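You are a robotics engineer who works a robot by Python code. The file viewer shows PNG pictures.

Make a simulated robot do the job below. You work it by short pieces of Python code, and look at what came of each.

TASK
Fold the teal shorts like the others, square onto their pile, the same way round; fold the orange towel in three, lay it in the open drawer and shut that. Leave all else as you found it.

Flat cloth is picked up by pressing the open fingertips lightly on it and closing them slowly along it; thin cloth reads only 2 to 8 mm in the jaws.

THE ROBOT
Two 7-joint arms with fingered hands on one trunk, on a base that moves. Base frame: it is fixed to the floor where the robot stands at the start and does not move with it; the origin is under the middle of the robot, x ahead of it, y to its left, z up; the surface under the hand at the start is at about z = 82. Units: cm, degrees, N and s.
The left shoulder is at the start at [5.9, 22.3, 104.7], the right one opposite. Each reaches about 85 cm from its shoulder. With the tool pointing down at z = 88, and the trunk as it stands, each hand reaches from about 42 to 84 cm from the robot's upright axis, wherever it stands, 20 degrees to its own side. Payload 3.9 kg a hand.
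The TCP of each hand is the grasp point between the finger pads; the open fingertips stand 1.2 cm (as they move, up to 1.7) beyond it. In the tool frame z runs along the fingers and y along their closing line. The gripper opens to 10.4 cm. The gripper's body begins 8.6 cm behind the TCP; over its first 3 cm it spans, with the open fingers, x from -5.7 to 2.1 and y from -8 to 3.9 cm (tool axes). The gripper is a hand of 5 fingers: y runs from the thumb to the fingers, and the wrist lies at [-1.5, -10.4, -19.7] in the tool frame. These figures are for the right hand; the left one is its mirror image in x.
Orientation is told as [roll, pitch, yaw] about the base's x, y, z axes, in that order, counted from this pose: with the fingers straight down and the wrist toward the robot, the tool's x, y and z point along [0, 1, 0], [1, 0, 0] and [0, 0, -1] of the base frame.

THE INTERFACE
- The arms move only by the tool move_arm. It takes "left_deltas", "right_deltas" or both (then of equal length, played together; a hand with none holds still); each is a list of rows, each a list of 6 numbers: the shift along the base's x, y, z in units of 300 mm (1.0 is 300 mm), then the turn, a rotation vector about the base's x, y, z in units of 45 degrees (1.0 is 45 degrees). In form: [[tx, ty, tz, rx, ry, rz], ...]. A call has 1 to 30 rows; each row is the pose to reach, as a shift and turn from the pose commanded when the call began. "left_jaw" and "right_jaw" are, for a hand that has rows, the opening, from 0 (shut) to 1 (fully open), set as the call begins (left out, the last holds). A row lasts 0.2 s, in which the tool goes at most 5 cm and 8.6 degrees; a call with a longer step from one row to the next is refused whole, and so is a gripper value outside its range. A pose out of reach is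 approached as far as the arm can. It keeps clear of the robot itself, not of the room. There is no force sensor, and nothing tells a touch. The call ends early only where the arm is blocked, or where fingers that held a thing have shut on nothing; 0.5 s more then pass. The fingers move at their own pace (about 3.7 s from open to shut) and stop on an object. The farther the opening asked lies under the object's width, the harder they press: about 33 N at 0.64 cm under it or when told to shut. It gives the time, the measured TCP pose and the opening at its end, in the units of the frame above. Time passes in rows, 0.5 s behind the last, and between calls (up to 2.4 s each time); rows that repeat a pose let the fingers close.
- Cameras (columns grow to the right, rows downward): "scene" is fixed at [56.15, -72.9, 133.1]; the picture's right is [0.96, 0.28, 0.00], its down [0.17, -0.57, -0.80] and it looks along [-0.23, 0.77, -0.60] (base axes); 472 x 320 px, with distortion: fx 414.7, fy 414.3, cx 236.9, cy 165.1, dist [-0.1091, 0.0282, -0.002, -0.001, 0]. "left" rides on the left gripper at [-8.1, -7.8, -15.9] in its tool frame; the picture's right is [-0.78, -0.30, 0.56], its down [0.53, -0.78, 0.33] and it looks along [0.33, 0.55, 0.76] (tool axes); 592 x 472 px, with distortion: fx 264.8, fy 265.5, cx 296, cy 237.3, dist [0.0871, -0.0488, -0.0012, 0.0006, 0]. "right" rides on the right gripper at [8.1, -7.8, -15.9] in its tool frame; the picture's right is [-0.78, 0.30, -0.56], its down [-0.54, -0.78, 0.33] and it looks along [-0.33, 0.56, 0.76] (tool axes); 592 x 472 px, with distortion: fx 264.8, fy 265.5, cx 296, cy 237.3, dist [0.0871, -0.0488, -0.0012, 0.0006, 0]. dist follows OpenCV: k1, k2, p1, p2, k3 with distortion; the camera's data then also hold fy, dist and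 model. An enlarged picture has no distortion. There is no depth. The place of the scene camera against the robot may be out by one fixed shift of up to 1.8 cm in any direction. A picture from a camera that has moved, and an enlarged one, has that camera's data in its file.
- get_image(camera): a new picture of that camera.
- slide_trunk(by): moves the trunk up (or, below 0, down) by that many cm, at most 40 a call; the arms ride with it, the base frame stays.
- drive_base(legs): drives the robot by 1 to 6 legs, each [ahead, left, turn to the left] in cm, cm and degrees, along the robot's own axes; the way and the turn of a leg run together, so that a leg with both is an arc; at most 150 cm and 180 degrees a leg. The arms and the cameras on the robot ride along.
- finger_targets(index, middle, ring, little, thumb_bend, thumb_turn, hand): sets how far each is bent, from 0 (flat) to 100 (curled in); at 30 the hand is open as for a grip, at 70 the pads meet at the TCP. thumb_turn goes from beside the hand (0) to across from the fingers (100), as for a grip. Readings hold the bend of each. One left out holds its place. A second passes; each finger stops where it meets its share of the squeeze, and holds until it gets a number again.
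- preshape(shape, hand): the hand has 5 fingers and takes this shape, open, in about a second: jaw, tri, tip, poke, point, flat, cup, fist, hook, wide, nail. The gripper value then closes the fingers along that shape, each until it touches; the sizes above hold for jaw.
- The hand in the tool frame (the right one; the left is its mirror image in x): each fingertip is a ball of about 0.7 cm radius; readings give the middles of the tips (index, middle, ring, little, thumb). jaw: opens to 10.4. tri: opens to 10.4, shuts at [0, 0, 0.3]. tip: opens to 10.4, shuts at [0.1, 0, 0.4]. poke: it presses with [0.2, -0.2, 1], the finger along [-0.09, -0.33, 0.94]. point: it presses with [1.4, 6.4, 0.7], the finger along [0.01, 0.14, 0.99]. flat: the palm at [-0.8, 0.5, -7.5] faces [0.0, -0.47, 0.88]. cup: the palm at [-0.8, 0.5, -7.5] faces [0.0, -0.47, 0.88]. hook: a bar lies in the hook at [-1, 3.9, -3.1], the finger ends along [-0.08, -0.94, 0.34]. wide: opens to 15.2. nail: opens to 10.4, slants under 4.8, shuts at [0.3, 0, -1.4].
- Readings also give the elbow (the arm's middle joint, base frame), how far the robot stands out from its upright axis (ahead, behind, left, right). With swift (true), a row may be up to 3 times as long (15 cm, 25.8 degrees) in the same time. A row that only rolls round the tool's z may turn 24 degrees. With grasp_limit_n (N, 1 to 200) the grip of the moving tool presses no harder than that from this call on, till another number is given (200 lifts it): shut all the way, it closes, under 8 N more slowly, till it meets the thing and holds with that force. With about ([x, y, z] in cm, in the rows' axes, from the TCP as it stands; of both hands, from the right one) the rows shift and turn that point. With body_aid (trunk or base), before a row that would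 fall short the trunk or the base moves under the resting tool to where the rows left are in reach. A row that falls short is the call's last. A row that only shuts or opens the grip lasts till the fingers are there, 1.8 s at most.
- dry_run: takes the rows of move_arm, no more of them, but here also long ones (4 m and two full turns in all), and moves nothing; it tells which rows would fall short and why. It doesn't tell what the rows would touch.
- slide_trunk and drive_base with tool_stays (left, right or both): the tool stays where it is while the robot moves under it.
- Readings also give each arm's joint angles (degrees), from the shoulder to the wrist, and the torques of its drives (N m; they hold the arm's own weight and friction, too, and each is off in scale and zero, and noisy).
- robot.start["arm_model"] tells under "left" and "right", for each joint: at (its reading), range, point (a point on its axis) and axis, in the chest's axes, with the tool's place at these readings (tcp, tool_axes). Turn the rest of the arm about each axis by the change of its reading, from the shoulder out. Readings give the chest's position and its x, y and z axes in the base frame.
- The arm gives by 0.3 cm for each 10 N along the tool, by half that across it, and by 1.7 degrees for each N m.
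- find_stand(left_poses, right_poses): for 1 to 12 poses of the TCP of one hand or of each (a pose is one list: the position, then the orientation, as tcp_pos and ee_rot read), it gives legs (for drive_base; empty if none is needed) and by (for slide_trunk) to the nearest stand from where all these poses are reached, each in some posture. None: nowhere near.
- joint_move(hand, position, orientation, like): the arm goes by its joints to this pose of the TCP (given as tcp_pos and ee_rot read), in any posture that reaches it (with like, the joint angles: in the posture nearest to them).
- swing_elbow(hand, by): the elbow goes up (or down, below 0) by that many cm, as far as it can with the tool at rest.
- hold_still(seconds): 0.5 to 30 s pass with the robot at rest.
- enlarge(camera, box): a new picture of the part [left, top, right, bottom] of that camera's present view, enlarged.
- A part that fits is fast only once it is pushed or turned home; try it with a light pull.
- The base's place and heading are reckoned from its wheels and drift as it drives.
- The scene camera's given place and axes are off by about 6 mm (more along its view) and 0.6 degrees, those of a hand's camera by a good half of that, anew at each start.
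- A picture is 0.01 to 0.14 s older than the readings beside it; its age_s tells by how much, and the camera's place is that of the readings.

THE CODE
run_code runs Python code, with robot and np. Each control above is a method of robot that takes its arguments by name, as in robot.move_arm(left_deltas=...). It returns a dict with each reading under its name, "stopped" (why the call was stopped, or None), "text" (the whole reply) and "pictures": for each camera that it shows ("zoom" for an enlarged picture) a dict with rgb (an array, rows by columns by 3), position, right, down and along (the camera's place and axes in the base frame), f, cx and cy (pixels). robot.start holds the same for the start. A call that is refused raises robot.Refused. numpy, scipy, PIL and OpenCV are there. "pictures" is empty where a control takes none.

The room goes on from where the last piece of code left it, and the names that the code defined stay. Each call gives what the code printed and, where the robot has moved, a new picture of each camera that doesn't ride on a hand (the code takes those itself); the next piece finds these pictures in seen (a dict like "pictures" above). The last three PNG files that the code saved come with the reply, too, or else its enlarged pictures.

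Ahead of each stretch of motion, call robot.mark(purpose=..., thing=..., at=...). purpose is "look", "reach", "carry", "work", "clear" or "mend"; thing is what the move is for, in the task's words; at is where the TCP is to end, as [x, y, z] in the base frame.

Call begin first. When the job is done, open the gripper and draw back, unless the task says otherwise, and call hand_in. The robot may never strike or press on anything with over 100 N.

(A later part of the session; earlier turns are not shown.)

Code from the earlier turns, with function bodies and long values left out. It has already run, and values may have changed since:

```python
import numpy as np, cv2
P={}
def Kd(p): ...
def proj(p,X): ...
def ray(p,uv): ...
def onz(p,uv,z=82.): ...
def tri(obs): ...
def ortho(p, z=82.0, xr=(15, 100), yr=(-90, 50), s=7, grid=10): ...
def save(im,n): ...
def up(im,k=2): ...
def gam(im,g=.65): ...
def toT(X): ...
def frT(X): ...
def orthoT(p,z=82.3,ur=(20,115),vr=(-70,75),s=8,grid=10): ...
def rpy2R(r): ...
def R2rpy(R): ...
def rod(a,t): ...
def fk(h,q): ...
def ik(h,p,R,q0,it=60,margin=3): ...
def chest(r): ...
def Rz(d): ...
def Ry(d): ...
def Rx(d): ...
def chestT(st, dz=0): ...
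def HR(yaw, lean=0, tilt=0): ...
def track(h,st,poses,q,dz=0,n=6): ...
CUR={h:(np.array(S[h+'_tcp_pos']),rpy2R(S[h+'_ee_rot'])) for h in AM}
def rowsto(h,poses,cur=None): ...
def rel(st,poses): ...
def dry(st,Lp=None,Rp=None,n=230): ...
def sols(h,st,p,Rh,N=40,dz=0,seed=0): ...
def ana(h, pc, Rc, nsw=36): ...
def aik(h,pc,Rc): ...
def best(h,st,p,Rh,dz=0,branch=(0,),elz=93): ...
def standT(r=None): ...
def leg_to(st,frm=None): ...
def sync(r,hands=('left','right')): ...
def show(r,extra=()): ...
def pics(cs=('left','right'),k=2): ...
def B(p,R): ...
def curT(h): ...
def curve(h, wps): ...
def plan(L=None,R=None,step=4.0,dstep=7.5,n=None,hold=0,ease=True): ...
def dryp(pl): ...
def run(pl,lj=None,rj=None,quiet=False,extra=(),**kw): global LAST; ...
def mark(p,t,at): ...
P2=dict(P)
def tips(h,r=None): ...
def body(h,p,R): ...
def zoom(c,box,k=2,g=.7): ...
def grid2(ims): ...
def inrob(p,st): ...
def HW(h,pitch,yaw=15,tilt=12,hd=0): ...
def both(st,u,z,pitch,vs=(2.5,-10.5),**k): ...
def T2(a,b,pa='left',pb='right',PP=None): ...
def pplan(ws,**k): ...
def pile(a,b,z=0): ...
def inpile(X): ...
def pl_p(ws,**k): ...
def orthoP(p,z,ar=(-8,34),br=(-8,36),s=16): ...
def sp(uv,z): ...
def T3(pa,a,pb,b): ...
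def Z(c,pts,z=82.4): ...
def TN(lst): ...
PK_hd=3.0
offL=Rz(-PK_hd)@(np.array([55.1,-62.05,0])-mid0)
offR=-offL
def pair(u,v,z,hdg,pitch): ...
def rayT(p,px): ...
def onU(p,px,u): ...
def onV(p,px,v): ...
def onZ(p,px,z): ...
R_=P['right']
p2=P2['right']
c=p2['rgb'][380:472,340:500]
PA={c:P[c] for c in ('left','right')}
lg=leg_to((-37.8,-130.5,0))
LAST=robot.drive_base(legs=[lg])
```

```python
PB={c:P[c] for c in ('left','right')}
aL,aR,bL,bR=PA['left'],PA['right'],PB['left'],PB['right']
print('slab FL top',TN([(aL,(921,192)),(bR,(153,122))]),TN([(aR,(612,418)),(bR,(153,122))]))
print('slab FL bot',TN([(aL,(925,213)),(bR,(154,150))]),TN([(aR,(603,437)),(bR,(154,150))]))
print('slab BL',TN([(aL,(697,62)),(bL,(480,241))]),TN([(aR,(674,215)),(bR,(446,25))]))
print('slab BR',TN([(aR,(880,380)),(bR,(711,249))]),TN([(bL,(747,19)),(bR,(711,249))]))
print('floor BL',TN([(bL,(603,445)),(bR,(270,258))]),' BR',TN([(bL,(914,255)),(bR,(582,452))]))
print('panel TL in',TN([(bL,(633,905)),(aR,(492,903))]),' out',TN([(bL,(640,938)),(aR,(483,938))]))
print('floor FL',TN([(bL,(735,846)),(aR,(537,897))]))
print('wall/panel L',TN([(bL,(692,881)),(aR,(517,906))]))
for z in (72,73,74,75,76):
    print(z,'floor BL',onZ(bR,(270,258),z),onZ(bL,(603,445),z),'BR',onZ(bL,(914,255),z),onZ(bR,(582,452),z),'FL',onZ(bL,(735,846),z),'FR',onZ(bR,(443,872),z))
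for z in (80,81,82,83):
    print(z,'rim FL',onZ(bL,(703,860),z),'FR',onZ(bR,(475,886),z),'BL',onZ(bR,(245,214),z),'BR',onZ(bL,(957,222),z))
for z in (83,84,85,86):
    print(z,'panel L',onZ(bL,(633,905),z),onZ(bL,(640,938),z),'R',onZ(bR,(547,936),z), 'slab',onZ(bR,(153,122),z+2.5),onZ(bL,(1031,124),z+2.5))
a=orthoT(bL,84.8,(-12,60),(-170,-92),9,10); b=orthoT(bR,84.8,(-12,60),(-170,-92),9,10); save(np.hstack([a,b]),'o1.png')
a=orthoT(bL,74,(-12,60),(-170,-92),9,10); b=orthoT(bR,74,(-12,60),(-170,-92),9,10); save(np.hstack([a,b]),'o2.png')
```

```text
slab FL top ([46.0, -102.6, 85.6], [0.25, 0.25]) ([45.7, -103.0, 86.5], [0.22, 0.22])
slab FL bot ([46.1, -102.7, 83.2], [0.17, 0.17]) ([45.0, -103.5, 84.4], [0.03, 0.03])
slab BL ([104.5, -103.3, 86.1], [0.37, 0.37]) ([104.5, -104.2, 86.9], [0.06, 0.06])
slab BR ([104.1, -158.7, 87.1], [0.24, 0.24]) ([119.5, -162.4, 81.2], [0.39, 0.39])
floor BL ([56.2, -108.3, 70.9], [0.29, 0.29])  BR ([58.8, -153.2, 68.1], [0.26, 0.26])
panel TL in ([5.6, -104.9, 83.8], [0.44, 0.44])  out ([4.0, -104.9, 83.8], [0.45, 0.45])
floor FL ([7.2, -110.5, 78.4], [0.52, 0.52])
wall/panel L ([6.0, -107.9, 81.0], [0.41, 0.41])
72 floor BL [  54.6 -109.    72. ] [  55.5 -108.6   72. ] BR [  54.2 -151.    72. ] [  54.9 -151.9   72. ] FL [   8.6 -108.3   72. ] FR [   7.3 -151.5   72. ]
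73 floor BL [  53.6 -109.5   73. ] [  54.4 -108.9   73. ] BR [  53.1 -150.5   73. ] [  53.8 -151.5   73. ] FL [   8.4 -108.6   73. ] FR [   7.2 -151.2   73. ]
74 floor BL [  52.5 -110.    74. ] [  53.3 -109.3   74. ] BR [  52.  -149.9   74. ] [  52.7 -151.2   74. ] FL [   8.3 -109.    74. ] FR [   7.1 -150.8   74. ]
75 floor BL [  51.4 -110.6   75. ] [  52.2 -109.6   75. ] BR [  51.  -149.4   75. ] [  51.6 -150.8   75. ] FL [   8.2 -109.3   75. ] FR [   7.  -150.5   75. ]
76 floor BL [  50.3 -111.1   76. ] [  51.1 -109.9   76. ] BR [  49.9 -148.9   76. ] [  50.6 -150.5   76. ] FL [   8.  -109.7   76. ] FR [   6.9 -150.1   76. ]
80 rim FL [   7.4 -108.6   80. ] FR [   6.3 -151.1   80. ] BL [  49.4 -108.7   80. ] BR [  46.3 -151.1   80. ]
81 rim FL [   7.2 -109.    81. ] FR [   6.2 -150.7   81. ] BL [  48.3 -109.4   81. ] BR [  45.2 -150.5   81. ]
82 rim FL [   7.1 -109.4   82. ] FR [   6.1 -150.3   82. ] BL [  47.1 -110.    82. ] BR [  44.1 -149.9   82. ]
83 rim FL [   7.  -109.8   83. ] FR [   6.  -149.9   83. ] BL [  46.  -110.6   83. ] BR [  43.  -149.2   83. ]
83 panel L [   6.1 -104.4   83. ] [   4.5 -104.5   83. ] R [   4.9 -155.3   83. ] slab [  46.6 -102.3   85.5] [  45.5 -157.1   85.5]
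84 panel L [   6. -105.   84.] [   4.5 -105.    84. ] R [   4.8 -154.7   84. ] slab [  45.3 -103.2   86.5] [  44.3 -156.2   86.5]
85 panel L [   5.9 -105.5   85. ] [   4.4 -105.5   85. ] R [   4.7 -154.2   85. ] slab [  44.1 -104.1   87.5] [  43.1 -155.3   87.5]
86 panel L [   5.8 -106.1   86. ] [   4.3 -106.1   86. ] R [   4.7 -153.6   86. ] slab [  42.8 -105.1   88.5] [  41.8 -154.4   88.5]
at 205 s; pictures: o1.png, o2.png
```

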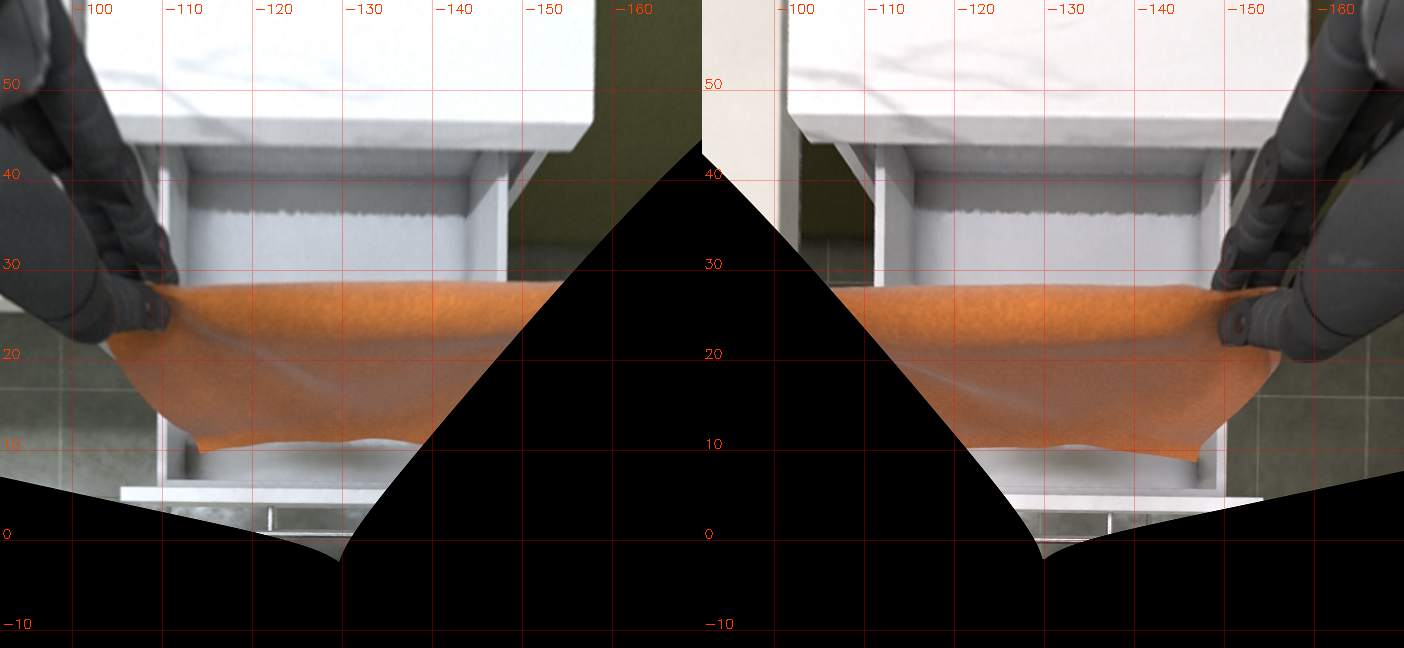

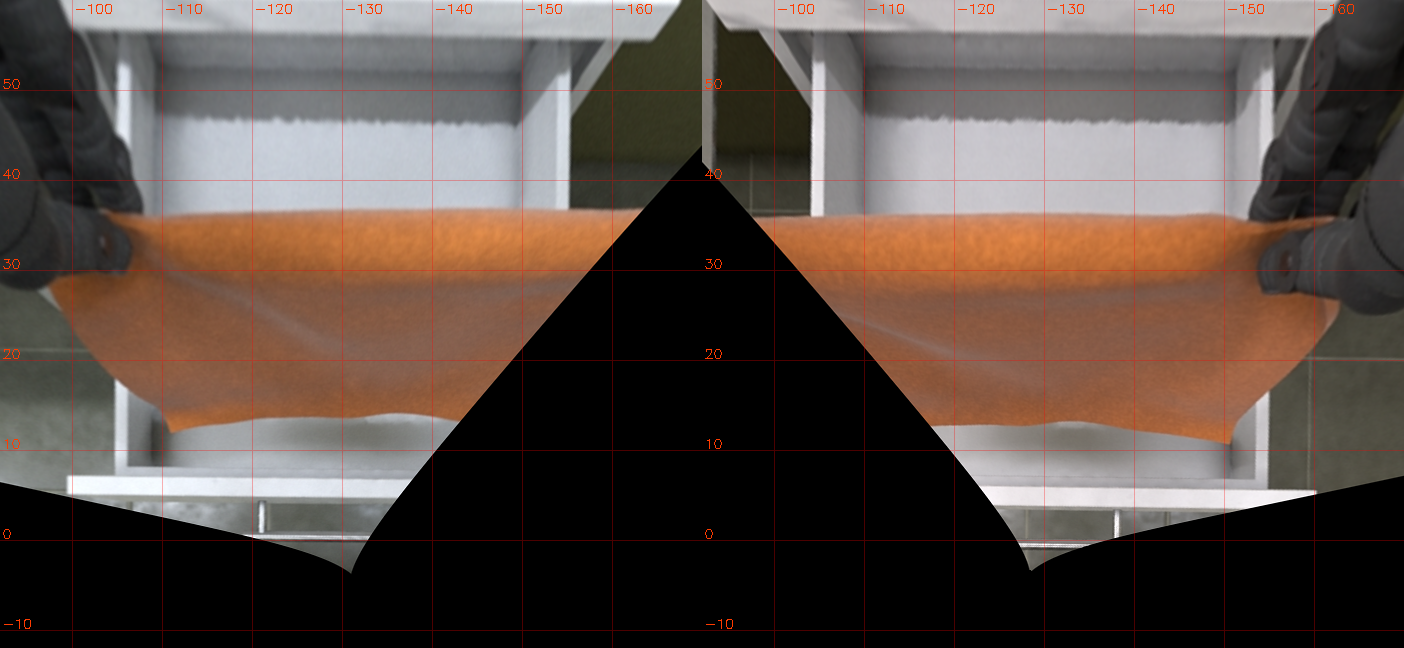

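```python
LAST=robot.get_image(camera='left') if False else LAST
sync(LAST)
print({h:toT(CUR[h][0]).round(2) for h in CUR}, offL, offR, PK_hd)
ws=[(13.2,-130.05,98,-.5,8),(16.5,-130.05,91,-.5,6),(24,-130.05,84,-.5,2),(31,-130.05,78,-.5,-2),(32.5,-130.05,75.3,-.5,-4)]
pl=pplan(ws,step=2.5); dryp(pl)
st=standT()
for dz in (0,-5,-10):
  for du in (0,6):
    s=st+[du,0,0]; print(dz,du,[[round(float(best(h,s,*pair(*w)[i],dz=dz,elz=90)[0]),0) for i,h in enumerate(('left','right'))] for w in ws])
```

```text
{'left': array([  12.55, -118.29,  106.08]), 'right': array([  12.79, -141.4 ,  106.03])} [-0.0472457  11.51825802  0.        ] [  0.0472457  -11.51825802  -0.        ] 3.0
18 rows; every row is in reach
0 0 [[24.0, 22.0], [29.0, 27.0], [49.0, 47.0], [47.0, 49.0], [43.0, 45.0]]
0 6 [[12.0, 11.0], [16.0, 15.0], [34.0, 33.0], [53.0, 52.0], [52.0, 54.0]]
-5 0 [[28.0, 27.0], [31.0, 30.0], [49.0, 48.0], [48.0, 50.0], [44.0, 46.0]]
-5 6 [[17.0, 16.0], [19.0, 17.0], [35.0, 33.0], [49.0, 49.0], [52.0, 51.0]]
-10 0 [[34.0, 32.0], [35.0, 33.0], [47.0, 47.0], [48.0, 50.0], [45.0, 47.0]]
-10 6 [[23.0, 22.0], [22.0, 21.0], [37.0, 35.0], [50.0, 49.0], [50.0, 49.0]]
at 205 s; pictures: scene
```

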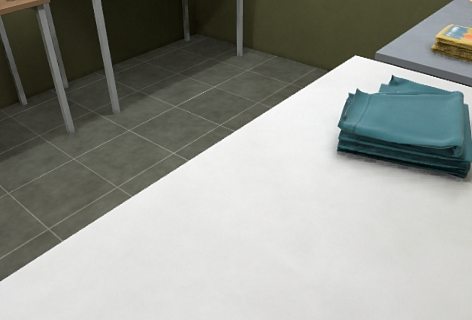

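```python
mark('carry','orange towel',(24.5,-130.05,84))
ws=[(13.5,-130.05,98,-.5,8),(17,-130.05,91,-.5,6),(24.5,-130.05,84,-.5,2)]
run(pplan(ws,step=2.2))
pics()
```

```text
t 208.0 stopped None stand [ -37.6 -130.1    0.5] chest [-82.74, -106.39, 105.49] out [66.0, 42.0, 46.0, 47.0]
  left T [  24.49 -118.52   84.  ] rot [-5.0, -2.1, -23.9] w 0.0 q [93.8, 35.5, -84.5, 95.2, 53.0, -68.7, 64.9] elb [ -4. -90. 102.]
  right T [  24.49 -141.58   83.98] rot [5.0, -2.1, -23.9] w 0.0 q [95.4, 35.9, -86.7, 95.9, 52.7, -69.5, 69.0] elb [  -4. -170.  103.]
  err left [-0.07  0.01  0.  ]
  err right [ 0.05 -0.01 -0.02]
at 208 s; pictures: scene, left.png, right.png
```

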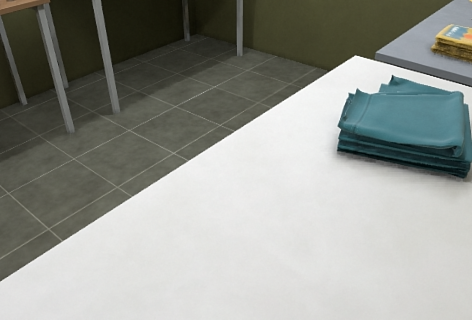

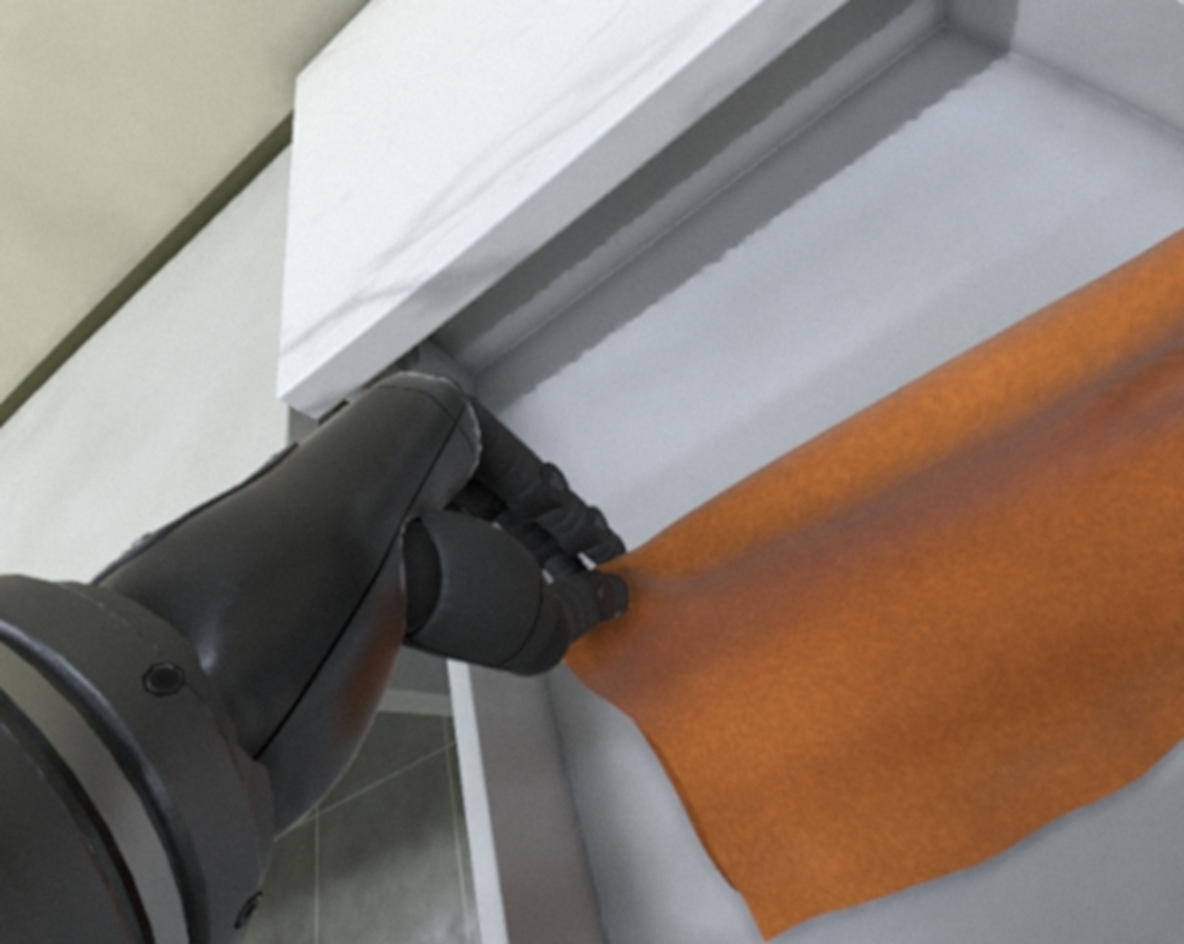

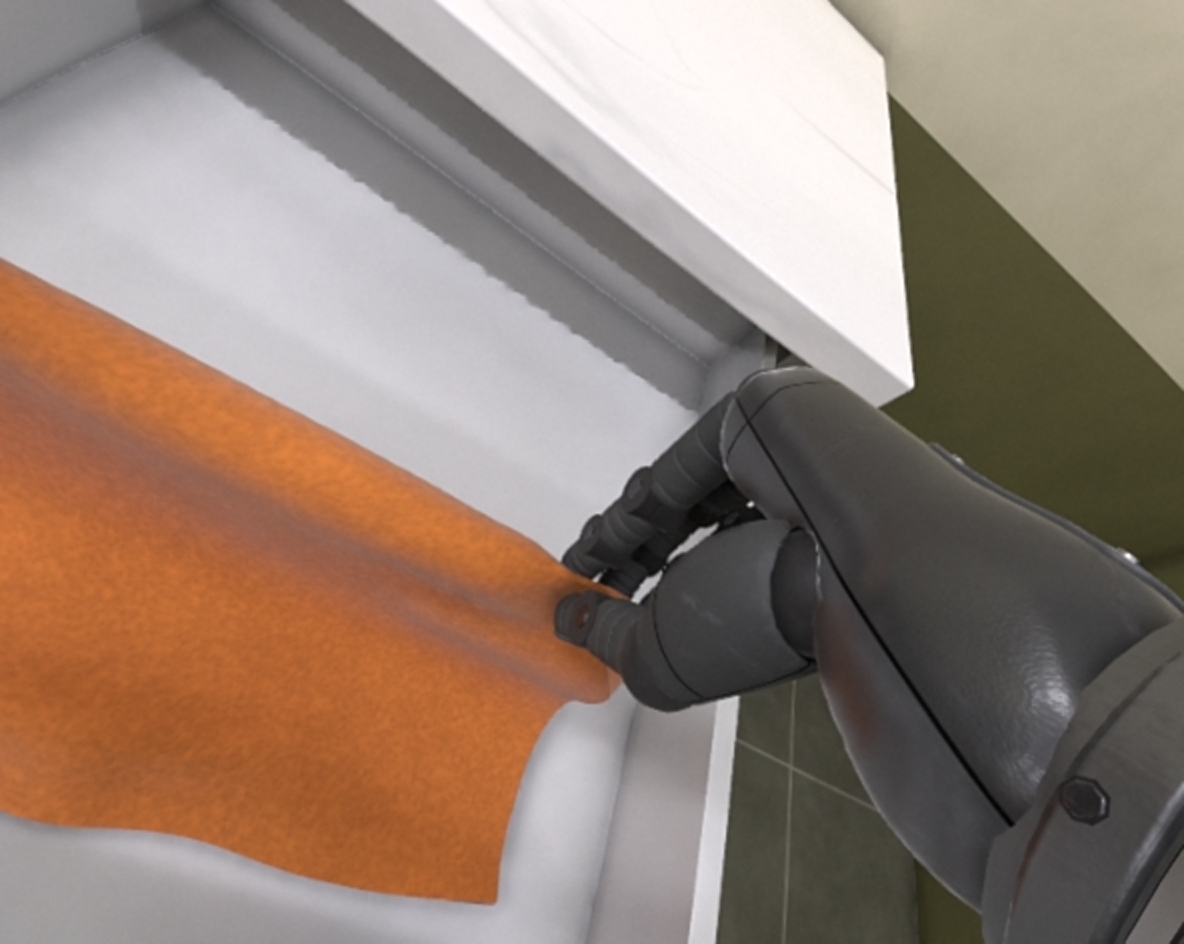

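```python
PC={c:P[c] for c in ('left','right')}; cL,cR=PC['left'],PC['right']
print('floor BR',TN([(bL,(914,255)),(cL,(945,25))]),TN([(bR,(582,452)),(cR,(708,367))]),TN([(bL,(914,255)),(cL,(945,25)),(bR,(582,452)),(cR,(708,367))]))
print('floor BL',TN([(bL,(603,445)),(cL,(476,373))]),TN([(bR,(270,258)),(cR,(208,3))]),TN([(bL,(603,445)),(cL,(476,373)),(bR,(270,258)),(cR,(208,3))]))
print('shadow corner R',TN([(bL,(946,284)),(cL,(1010,52))]),TN([(bR,(572,485)),(cR,(697,411))]))
print('slab FL',TN([(bR,(153,122)),(cL,(277,396))]),'FR',TN([(bL,(1031,124)),(cR,(914,386))]))
for z in (73,74,75): print(z,Z('left',[(767,940),(1000,850)],z),Z('right',[(496,903),(180,835)],z))
a=orthoT(cL,74,(5,58),(-160,-100),11,5); b=orthoT(cR,74,(5,58),(-160,-100),11,5); save(np.hstack([a,b]),'o2.png')
print(tips('left').round(1),tips('right').round(1))
```

```text
floor BR ([53.8, -151.0, 72.1], [0.17, 0.17]) ([53.5, -151.6, 73.1], [0.17, 0.17]) ([55.3, -152.1, 71.2], [0.59, 0.33, 0.26, 0.64])
floor BL ([57.4, -107.9, 70.2], [0.04, 0.04]) ([52.3, -110.1, 74.2], [0.02, 0.02]) ([54.0, -109.1, 72.8], [0.41, 0.28, 0.28, 0.22])
shadow corner R ([46.0, -149.5, 73.7], [0.13, 0.13]) ([47.5, -151.5, 73.1], [0.12, 0.12])
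slab FL ([46.2, -102.5, 85.7], [0.04, 0.04]) FR ([41.8, -154.9, 88.2], [0.39, 0.39])
73 [[12.9, -115.8], [13.1, -125.0]] [[14.4, -146.6], [13.7, -134.2]]
74 [[13.0, -116.1], [13.2, -125.0]] [[14.5, -146.1], [13.8, -134.2]]
75 [[13.1, -116.5], [13.3, -125.0]] [[14.5, -145.7], [13.9, -134.2]]
[[  24.9 -119.3   83.6]
 [  24.6 -117.5   83.5]
 [  24.5 -115.9   83.7]
 [  24.8 -114.1   84.7]
 [  23.4 -118.6   83.7]] [[  24.8 -140.9   83.7]
 [  24.6 -142.6   83.5]
 [  24.5 -144.3   83.8]
 [  24.5 -145.9   84.8]
 [  22.9 -141.4   83.6]]
at 208 s; pictures: o2.png
```

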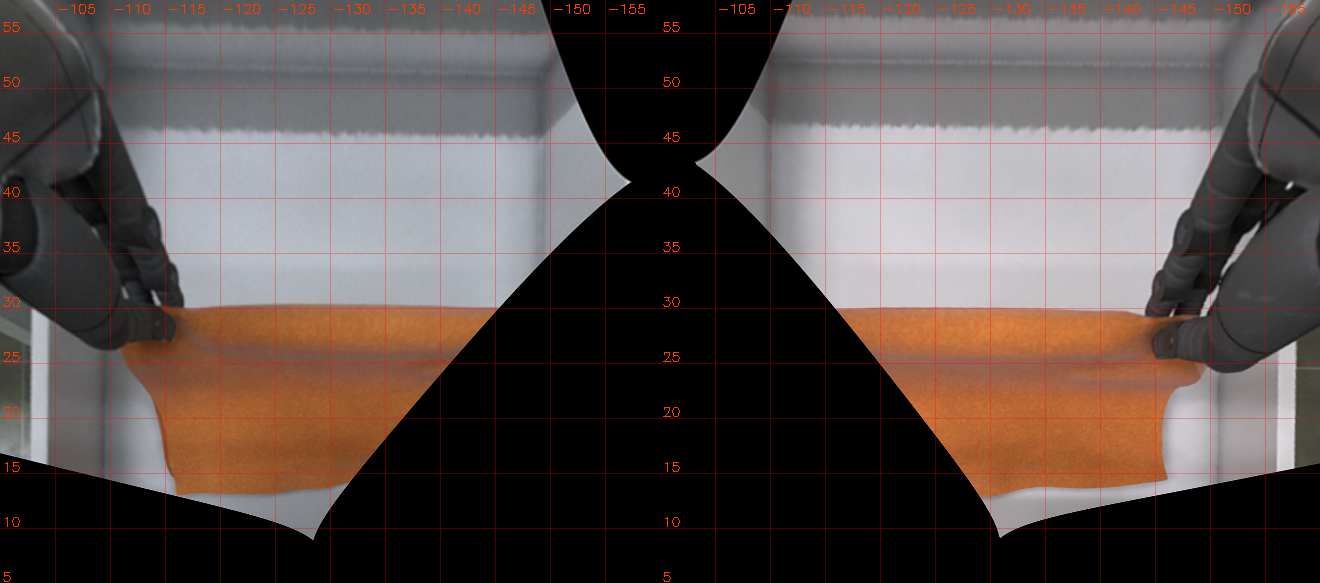

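```python
mark('carry','orange towel',(32.7,-130.05,75.1))
ws=[(29.8,-130.05,79.3,-.5,-1),(32.7,-130.05,75.1,-.5,-4)]
run(pplan(ws,step=1.8))
pics()
PD={c:P[c] for c in ('left','right')}; dL,dR=PD['left'],PD['right']
a=orthoT(dL,73.5,(5,58),(-160,-100),11,5); b=orthoT(dR,73.5,(5,58),(-160,-100),11,5); save(np.hstack([a,b]),'o2.png')
```

```text
t 210.8 stopped None stand [ -37.6 -130.1    0.5] chest [-82.72, -106.39, 105.37] out [75.0, 42.0, 39.0, 40.0]
  left T [  32.73 -118.54   75.25] rot [-5.0, 3.8, -23.6] w 0.0 q [88.4, 21.2, -85.8, 61.0, 60.4, -56.9, 47.3] elb [ -1. -98.  99.]
  right T [  32.54 -141.49   75.15] rot [5.2, 3.9, -23.7] w 0.0 q [89.0, 22.2, -87.4, 62.6, 60.0, -57.3, 51.2] elb [  -1. -163.   99.]
  err left [-0.02 -0.01  0.15]
  err right [-0.1   0.08  0.05]
at 211 s; pictures: scene, left.png, right.png, o2.png
```

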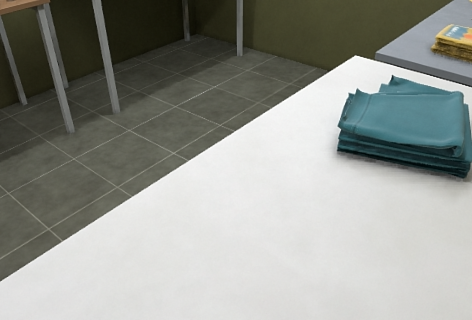

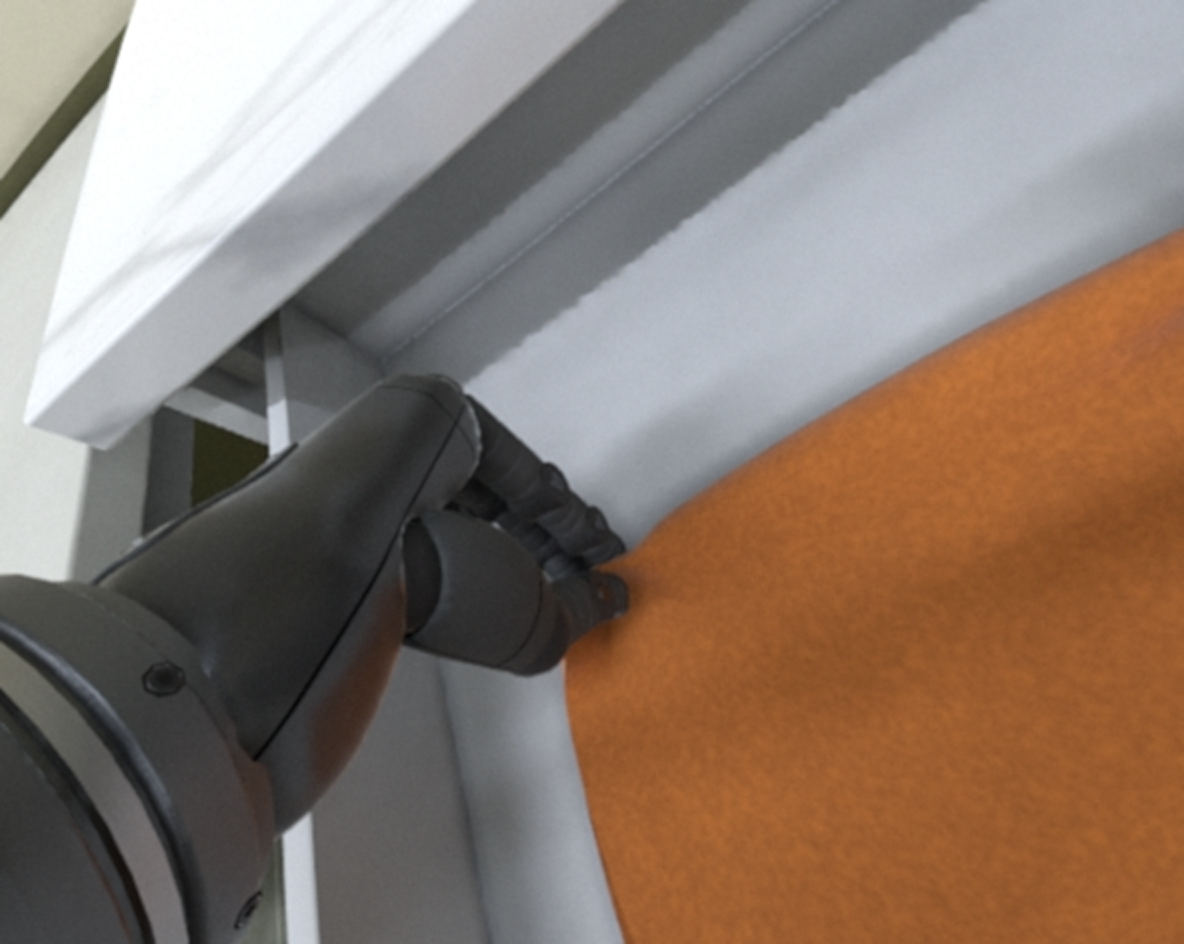

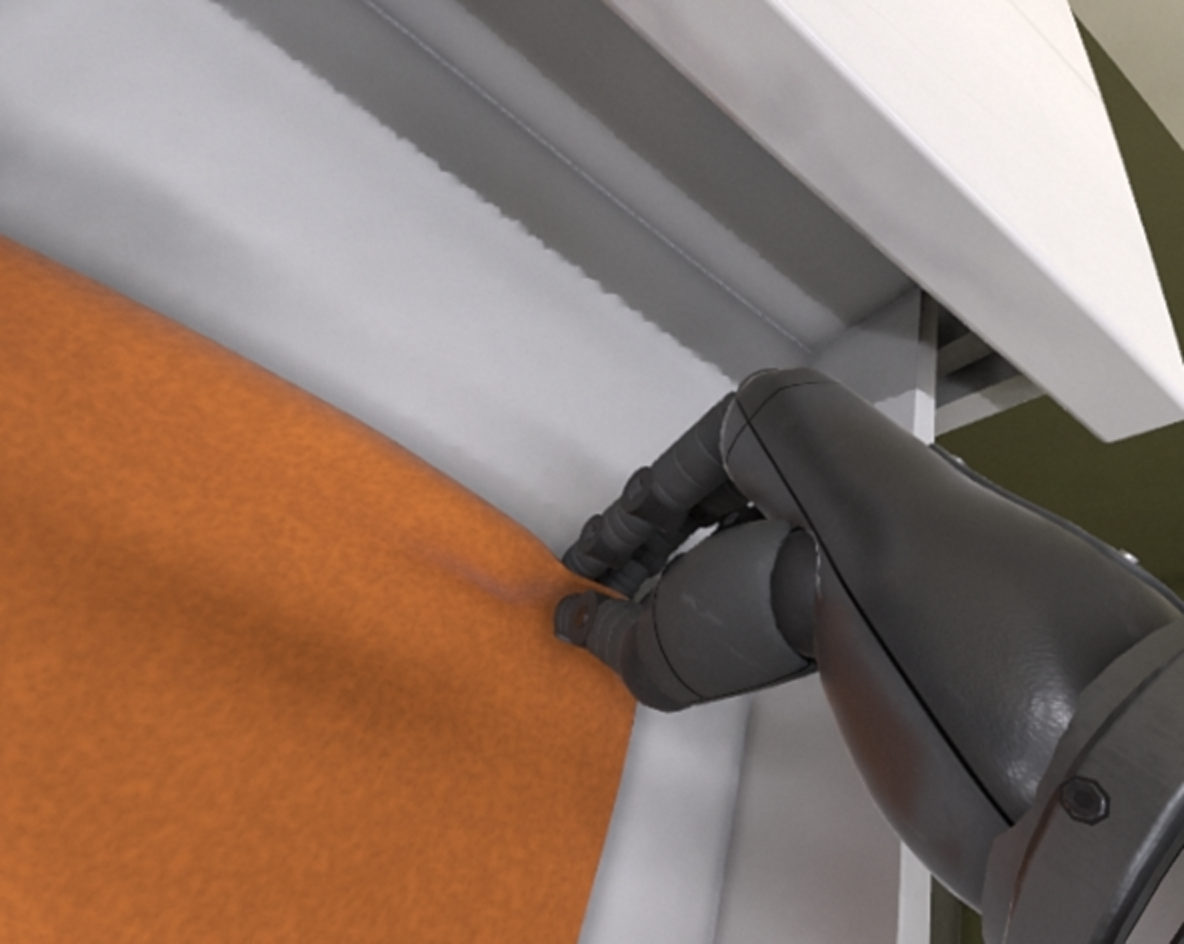

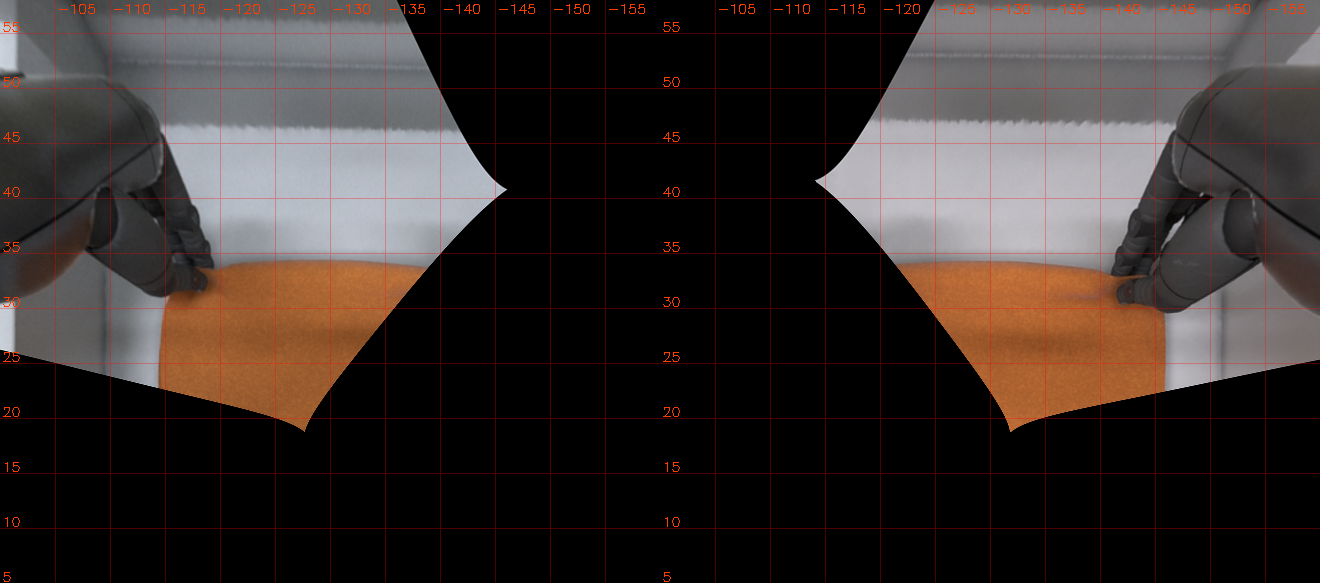

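```python
print([ (j['range']) for j in robot.start['arm_model']['right']['joints']] if 'joints' in robot.start['arm_model']['right'] else robot.start['arm_model']['right'])
# carcass front edge
print('carcass left front top', TN([(dL,(90,449)),(cL,(288,408))]), TN([(dL,(90,449)),(bR,(184,173))]),TN([(dL,(90,449)),(aL,(901,203))]))
print('slab FL top',TN([(dL,(26,422)),(bR,(153,122))]),'bot',TN([(dL,(104,449)),(bR,(154,150))]))
print('slab FR bot',TN([(dR,(1108,442)),(bL,(1031,153))]))
for z in (76,78,80):
    print(z,'postL',onZ(bL,(930,858),z),onZ(bL,(968,928),z),'barL',onZ(bL,(960,940),z),onZ(bL,(1180,865),z),'postR',onZ(bR,(232,882),z),onZ(bR,(198,940),z),'barR',onZ(bR,(5,890),z),onZ(bR,(125,938),z))
save(np.hstack([gam(up(bL['rgb'][380:472,420:592],5),.7),gam(up(bR['rgb'][380:472,0:172],5),.7)]),'h.png')
```

```text
{'at': [47.3, 115.7, -12.87, 123.61, 106.03, -66.38, 27.27], 'range': [[-66.0, 170.0], [-23.0, 147.0], [-147.0, 147.0], [2.0, 144.0], [-164.0, 164.0], [-115.0, 115.0], [-172.0, 172.0]], 'point': [[3.9, -15.17, 0.08], [3.9, -22.12, 0.09], [0.76, -30.97, 2.99], [-4.94, -51.81, 10.93], [3.64, -49.37, 15.17], [21.11, -40.76, 21.76], [25.13, -40.77, 18.0]], 'axis': [[-0.0003, -1.0, 0.0017], [-0.6775, -0.0011, -0.7355], [-0.3193, -0.9004, 0.2954], [-0.4951, 0.4243, 0.7582], [0.8497, 0.4187, 0.3206], [0.3111, -0.8889, 0.3363], [0.7305, -0.0027, -0.6829]], 'slides': [False, False, False, False, False, False, False], 'tcp': [34.81, -39.32, 4.13], 'tool_axes': [[0.002, 1.0, -0.0018], [0.985, -0.0017, 0.1724], [0.1724, -0.0021, -0.985]], 'A': array([[-2.99999553e-04, -9.99998510e-01,  1.69999747e-03],
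       [-6.77510939e-01, -1.10001776e-03, -7.35511875e-01],
       [-3.19310568e-01, -9.00429800e-01,  2.95409777e-01],
       [-4.95094618e-01,  4.24295388e-01,  7.58191759e-01],
       [ 8.49664255e-01,  4.18682386e-01,  3.20586513e-01],
       [ 3.11096250e-01, -8.88889285e-01,  3.36295946e-01],
       [ 7.30503671e-01, -2.70001357e-03, -6.82903432e-01]]), 'P': array([[  3.9 , -15.17,   0.08],
       [  3.9 , -22.12,   0.09],
       [  0.76, -30.97,   2.99],
       [ -4.94, -51.81,  10.93],
       [  3.64, -49.37,  15.17],
       [ 21.11, -40.76,  21.76],
       [ 25.13, -40.77,  18.  ]]), 'q0': array([ 47.3 , 115.7 , -12.87, 123.61, 106.03, -66.38,  27.27]), 'rng': array([[ -66.,  170.],
       [ -23.,  147.],
       [-147.,  147.],
       [   2.,  144.],
       [-164.,  164.],
       [-115.,  115.],
       [-172.,  172.]])}
carcass left front top ([48.1, -100.3, 83.1], [0.61, 0.61]) ([42.4, -107.1, 85.5], [0.65, 0.65]) ([47.1, -101.6, 83.7], [0.77, 0.77])
slab FL top ([46.3, -102.4, 85.6], [0.1, 0.1]) bot ([46.3, -102.4, 83.0], [0.21, 0.21])
slab FR bot ([43.2, -155.6, 84.7], [0.18, 0.18])
76 postL [   4.3 -121.2   76. ] [   0.9 -121.2   76. ] barL [   0.5 -120.5   76. ] [   0.3 -132.4   76. ] postR [   3.3 -137.9   76. ] [   0.5 -137.8   76. ] barR [  -0.4 -127.8   76. ] [  -0.3 -134.3   76. ]
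78 postL [   4.2 -121.4   78. ] [   0.9 -121.4   78. ] barL [   0.5 -120.7   78. ] [   0.4 -132.1   78. ] postR [   3.3 -137.8   78. ] [   0.6 -137.6   78. ] barR [  -0.3 -128.1   78. ] [  -0.2 -134.3   78. ]
80 postL [   4.1 -121.5   80. ] [   0.9 -121.6   80. ] barL [   0.6 -120.9   80. ] [   0.4 -131.7   80. ] postR [   3.2 -137.6   80. ] [   0.6 -137.5   80. ] barR [  -0.2 -128.4   80. ] [-1.000e-01 -1.344e+02  8.000e+01]
at 211 s; pictures: h.png
```

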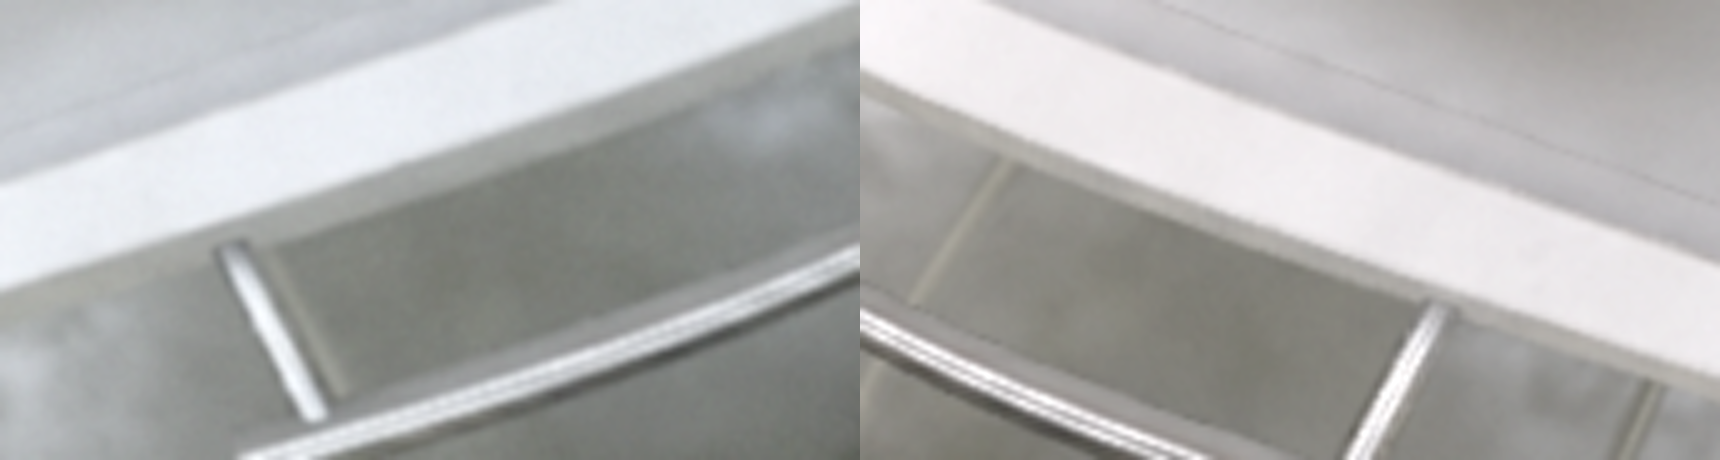

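```python
st=standT()
def tab(h,u,z,du=0,dz=0):
    s=st+[du,0,0]
    print(h,'u',u,'du',du,'dz',dz)
    for v in (-112,-122,-130,-146):
        for yaw in (0,20,40):
            row=[]
            for pitch in (-10,0,10,20,30,45,60):
                m,d,b=best(h,s,(u,v,z),HW(h,pitch,0,0,hd=yaw),dz=dz,elz=88); row.append(f'{m:4.0f}/{d:2.0f}')
            print('  v',v,'hd',yaw,' '.join(row))
tab('right',1,81); tab('right',43.5,81); tab('right',1,81,du=-8); tab('right',43.5,81,du=-8)
```

```text
right u 1 du 0 dz 0
  v -112 hd 0   11/46   10/45    8/43    4/43    1/43   -6/44  -11/46
  v -112 hd 20   15/45   16/42   17/40   16/38   14/38   11/38    7/40
  v -112 hd 40   19/45   22/41   25/38   27/36   24/35   24/35   29/37
  v -122 hd 0   27/39   24/36   19/35   13/34    5/34   -4/35  -15/38
  v -122 hd 20   30/38   23/34   17/32   14/30   12/30   11/30    6/33
  v -122 hd 40   30/38   22/34   16/31   11/29    9/28   11/29   17/32
  v -130 hd 0   20/33   14/30   10/29    8/28    8/27   -4/29  -16/33
  v -130 hd 20   18/32   12/29    6/26    3/25    1/24    4/25   11/29
  v -130 hd 40   19/33   12/29    7/27    3/25    1/24    4/25   11/29
  v -146 hd 0    6/26   -1/23   -6/20  -99/19  -99/19   -5/21    4/26
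  v -146 hd 20    7/27    0/24   -5/21  -99/20  -99/19   -3/22    5/26
  v -146 hd 40   10/28    5/26    1/24   -0/23    0/24    5/26   13/30
right u 43.5 du 0 dz 0
  v -112 hd 0  -99/78  -99/75  -99/73  -99/71  -99/69  -99/68  -99/69
  v -112 hd 20  -99/78  -99/75  -99/72  -99/69  -99/67  -99/66  -99/67
  v -112 hd 40  -99/79  -99/75  -99/72  -99/70  -99/68  -99/67  -99/68
  v -122 hd 0  -99/74  -99/71  -99/68  -99/66  -99/64  -99/63  -99/64
  v -122 hd 20  -99/74  -99/70  -99/67  -99/65    9/63   17/62   12/63
  v -122 hd 40  -99/75  -99/72  -99/69  -99/66  -99/65  -99/64  -99/65
  v -130 hd 0  -99/71  -99/68  -99/65   15/63   22/61   24/60   21/61
  v -130 hd 20  -99/72  -99/68  -99/65   21/62   29/61   32/60   24/61
  v -130 hd 40  -99/73  -99/70  -99/67  -99/65  -99/63   21/63  -99/64
  v -146 hd 0  -99/68  -99/65   29/62   42/59   46/58   48/57   45/58
  v -146 hd 20  -99/69  -99/66   14/63   38/61   47/59   50/58    9/59
  v -146 hd 40  -99/71  -99/68  -99/66  -99/64   10/63   19/63  -99/64
right u 1 du -8 dz 0
  v -112 hd 0   12/51   12/49   12/47   11/46    9/46    7/46    4/48
  v -112 hd 20   16/50   19/47   20/45   21/43   22/42   23/42   22/44
  v -112 hd 40   19/50   24/47   27/44   30/41   33/40   34/40   34/42
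  v -122 hd 0   29/44   28/42   26/40   22/38   16/38    5/39    0/41
  v -122 hd 20   34/44   36/40   30/38   25/35   22/34   23/35   25/37
  v -122 hd 40   37/44   36/40   29/37   25/35   22/34   22/34   27/37
  v -130 hd 0   34/40   28/37   23/34   19/33   17/32    7/33    3/36
  v -130 hd 20   33/39   26/36   20/33   15/31   13/30   14/30   20/33
  v -130 hd 40   35/40   28/37   21/34   17/32   15/31   16/31   22/34
  v -146 hd 0   22/34   15/31    9/28    5/26    3/25    6/26   13/30
  v -146 hd 20   23/35   16/32   11/29    7/27    6/26    8/27   15/31
  v -146 hd 40   27/36   21/34   17/32   15/31   14/30   17/32   18/35
right u 43.5 du -8 dz 0
  v -112 hd 0  -99/85  -99/82  -99/80  -99/77  -99/76  -99/75  -99/76
  v -112 hd 20  -99/85  -99/82  -99/79  -99/76  -99/74  -99/73  -99/74
  v -112 hd 40  -99/86  -99/83  -99/80  -99/77  -99/75  -99/74  -99/75
  v -122 hd 0  -99/81  -99/78  -99/75  -99/73  -99/71  -99/70  -99/71
  v -122 hd 20  -99/82  -99/78  -99/75  -99/72  -99/70  -99/69  -99/70
  v -122 hd 40  -99/83  -99/79  -99/76  -99/74  -99/73  -99/71  -99/72
  v -130 hd 0  -99/79  -99/76  -99/73  -99/70  -99/68  -99/67  -99/68
  v -130 hd 20  -99/79  -99/76  -99/73  -99/70  -99/68  -99/67  -99/68
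  v -130 hd 40  -99/80  -99/77  -99/75  -99/73  -99/71  -99/70  -99/71
  v -146 hd 0  -99/76  -99/73  -99/70  -99/67  -99/65  -99/64  -99/65
  v -146 hd 20  -99/77  -99/74  -99/71  -99/69  -99/67  -99/66  -99/67
  v -146 hd 40  -99/79  -99/76  -99/74  -99/72  -99/71  -99/70  -99/71
at 211 s; pictures: none, as the robot has not moved
```

```python
def vline(p,a,b):
    o,d1=rayT(p,a); _,d2=rayT(p,b); d=(d1[:2]/np.linalg.norm(d1[:2])+d2[:2]/np.linalg.norm(d2[:2]))/2; return o[:2],d/np.linalg.norm(d)
def x2(ls):
    A=np.zeros((2,2));b=np.zeros(2)
    for o,d in ls: M=np.eye(2)-np.outer(d,d); A+=M; b+=M@o
    return np.linalg.solve(A,b).round(1)
print('carcass edge',x2([vline(dL,(90,449),(68,575)),vline(aL,(901,203),(908,270))]),'slab corner',x2([vline(dL,(26,422),(104,449)),vline(aL,(921,192),(925,213))]))
RH=lambda pitch,tilt=0:HW('right',pitch,0,tilt,hd=-.5)
relL,relR=pair(34,-130.05,75.9,-.5,-4)
upL,upR=pair(33.5,-130.05,84,-.5,-4)
CL=(np.array([17,-103,103.]),HW('left',8,10,8,hd=0)); CR_=(np.array([17,-136,97.]),RH(-6,3))
way=[(np.array([3,-128,91.]),RH(-16)),(np.array([-5.5,-126,85.]),RH(-18)),(np.array([-7,-126,76.]),RH(-14)),(np.array([-5.3,-126,72.8]),RH(-8))]
push=[(np.array([6,-126,73.]),RH(4)),(np.array([20,-126,73.7]),RH(18)),(np.array([39,-126,74.5]),RH(30))]
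for w in [CR_]+way+push:
    m,d,b=best('right',st,*w,elz=85); print(w[0],round(m),round(d),None if b is None else b[:11].round(0))
pl=plan(L=[relL,upL,CL,CL,CL,CL,CL,CL,CL,CL],R=[relR,upR,CR_]+way+push); dryp(pl)
```

```text
carcass edge [  44.4 -100. ] slab corner [  45.9 -102.6]
[  17. -136.   97.] 41 44 [ 127.   28. -103.   98.   85.  -74.   73.   41.   -5. -166.  118.]
[   3. -128.   91.] 32 38 [ 136.   13. -112.  112.   98.  -68.   96.   32.   -5. -158.  123.]
[  -5.5 -126.    85. ] 20 33 [ 146.   -1. -122.  124.   99.  -50.  115.   20.   -8. -150.  128.]
[  -7. -126.   76.] 18 32 [ 126.   -5. -123.  126.   71.  -62.  136.   18.   -2. -147.  118.]
[  -5.3 -126.    72.8] 19 33 [ 114.   -4. -123.  125.   59.  -74.  138.   19.    0. -148.  112.]
[   6. -126.   73.] 30 38 [ 101.    7. -116.  114.   42.  -84.  120.   30.    1. -154.  105.]
[  20.  -126.    73.7] 34 46 [  87.   11. -103.   94.   19.  -79.  100.   34.    0. -156.   97.]
[  39.  -126.    74.5] 20 60 [  80.   -3.  -88.   43.    4.  -47.   86.   20.   -1. -148.   94.]
34 rows; every row is in reach
at 211 s; pictures: scene
```

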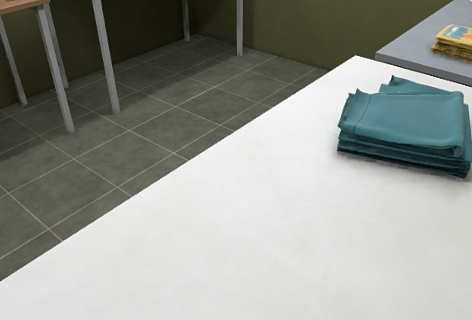

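```python
mark('clear','orange towel',(17,-136,97))
run(plan(L=[relL],R=[relR],n=8,ease=False),lj=.45,rj=.45,quiet=True)
run(plan(L=[upL,(np.array([28,-113,94.]),HW('left',2,4,6,hd=0)),CL],R=[upR,(np.array([27,-139.5,92.]),RH(-5,4)),CR_],step=3))
pics()
PE={c:P[c] for c in ('left','right')}; eL,eR=PE['left'],PE['right']
a=orthoT(eL,73.8,(-5,58),(-160,-100),11,5); b=orthoT(eR,73.8,(-5,58),(-160,-100),11,5); save(np.hstack([a,b]),'o2.png')
```

```text
t 216.3 stopped None stand [ -37.6 -130.1    0.5] chest [-82.78, -106.24, 105.5] out [61.0, 42.0, 58.0, 43.0]
  left T [  16.94 -102.92  102.97] rot [-6.3, -9.3, -33.0] w 4.76 q [106.8, 64.5, -69.1, 107.3, 80.4, -73.0, 35.5] elb [-16. -79. 108.]
  right T [  16.96 -135.87   96.99] rot [3.2, 6.1, -23.4] w 4.76 q [110.5, 28.3, -80.8, 98.6, 73.0, -90.0, 71.3] elb [  -2. -166.  111.]
  err left [-0.06  0.08 -0.03]
  err right [-0.04  0.13 -0.01]
at 216 s; pictures: scene, left.png, right.png, o2.png
```

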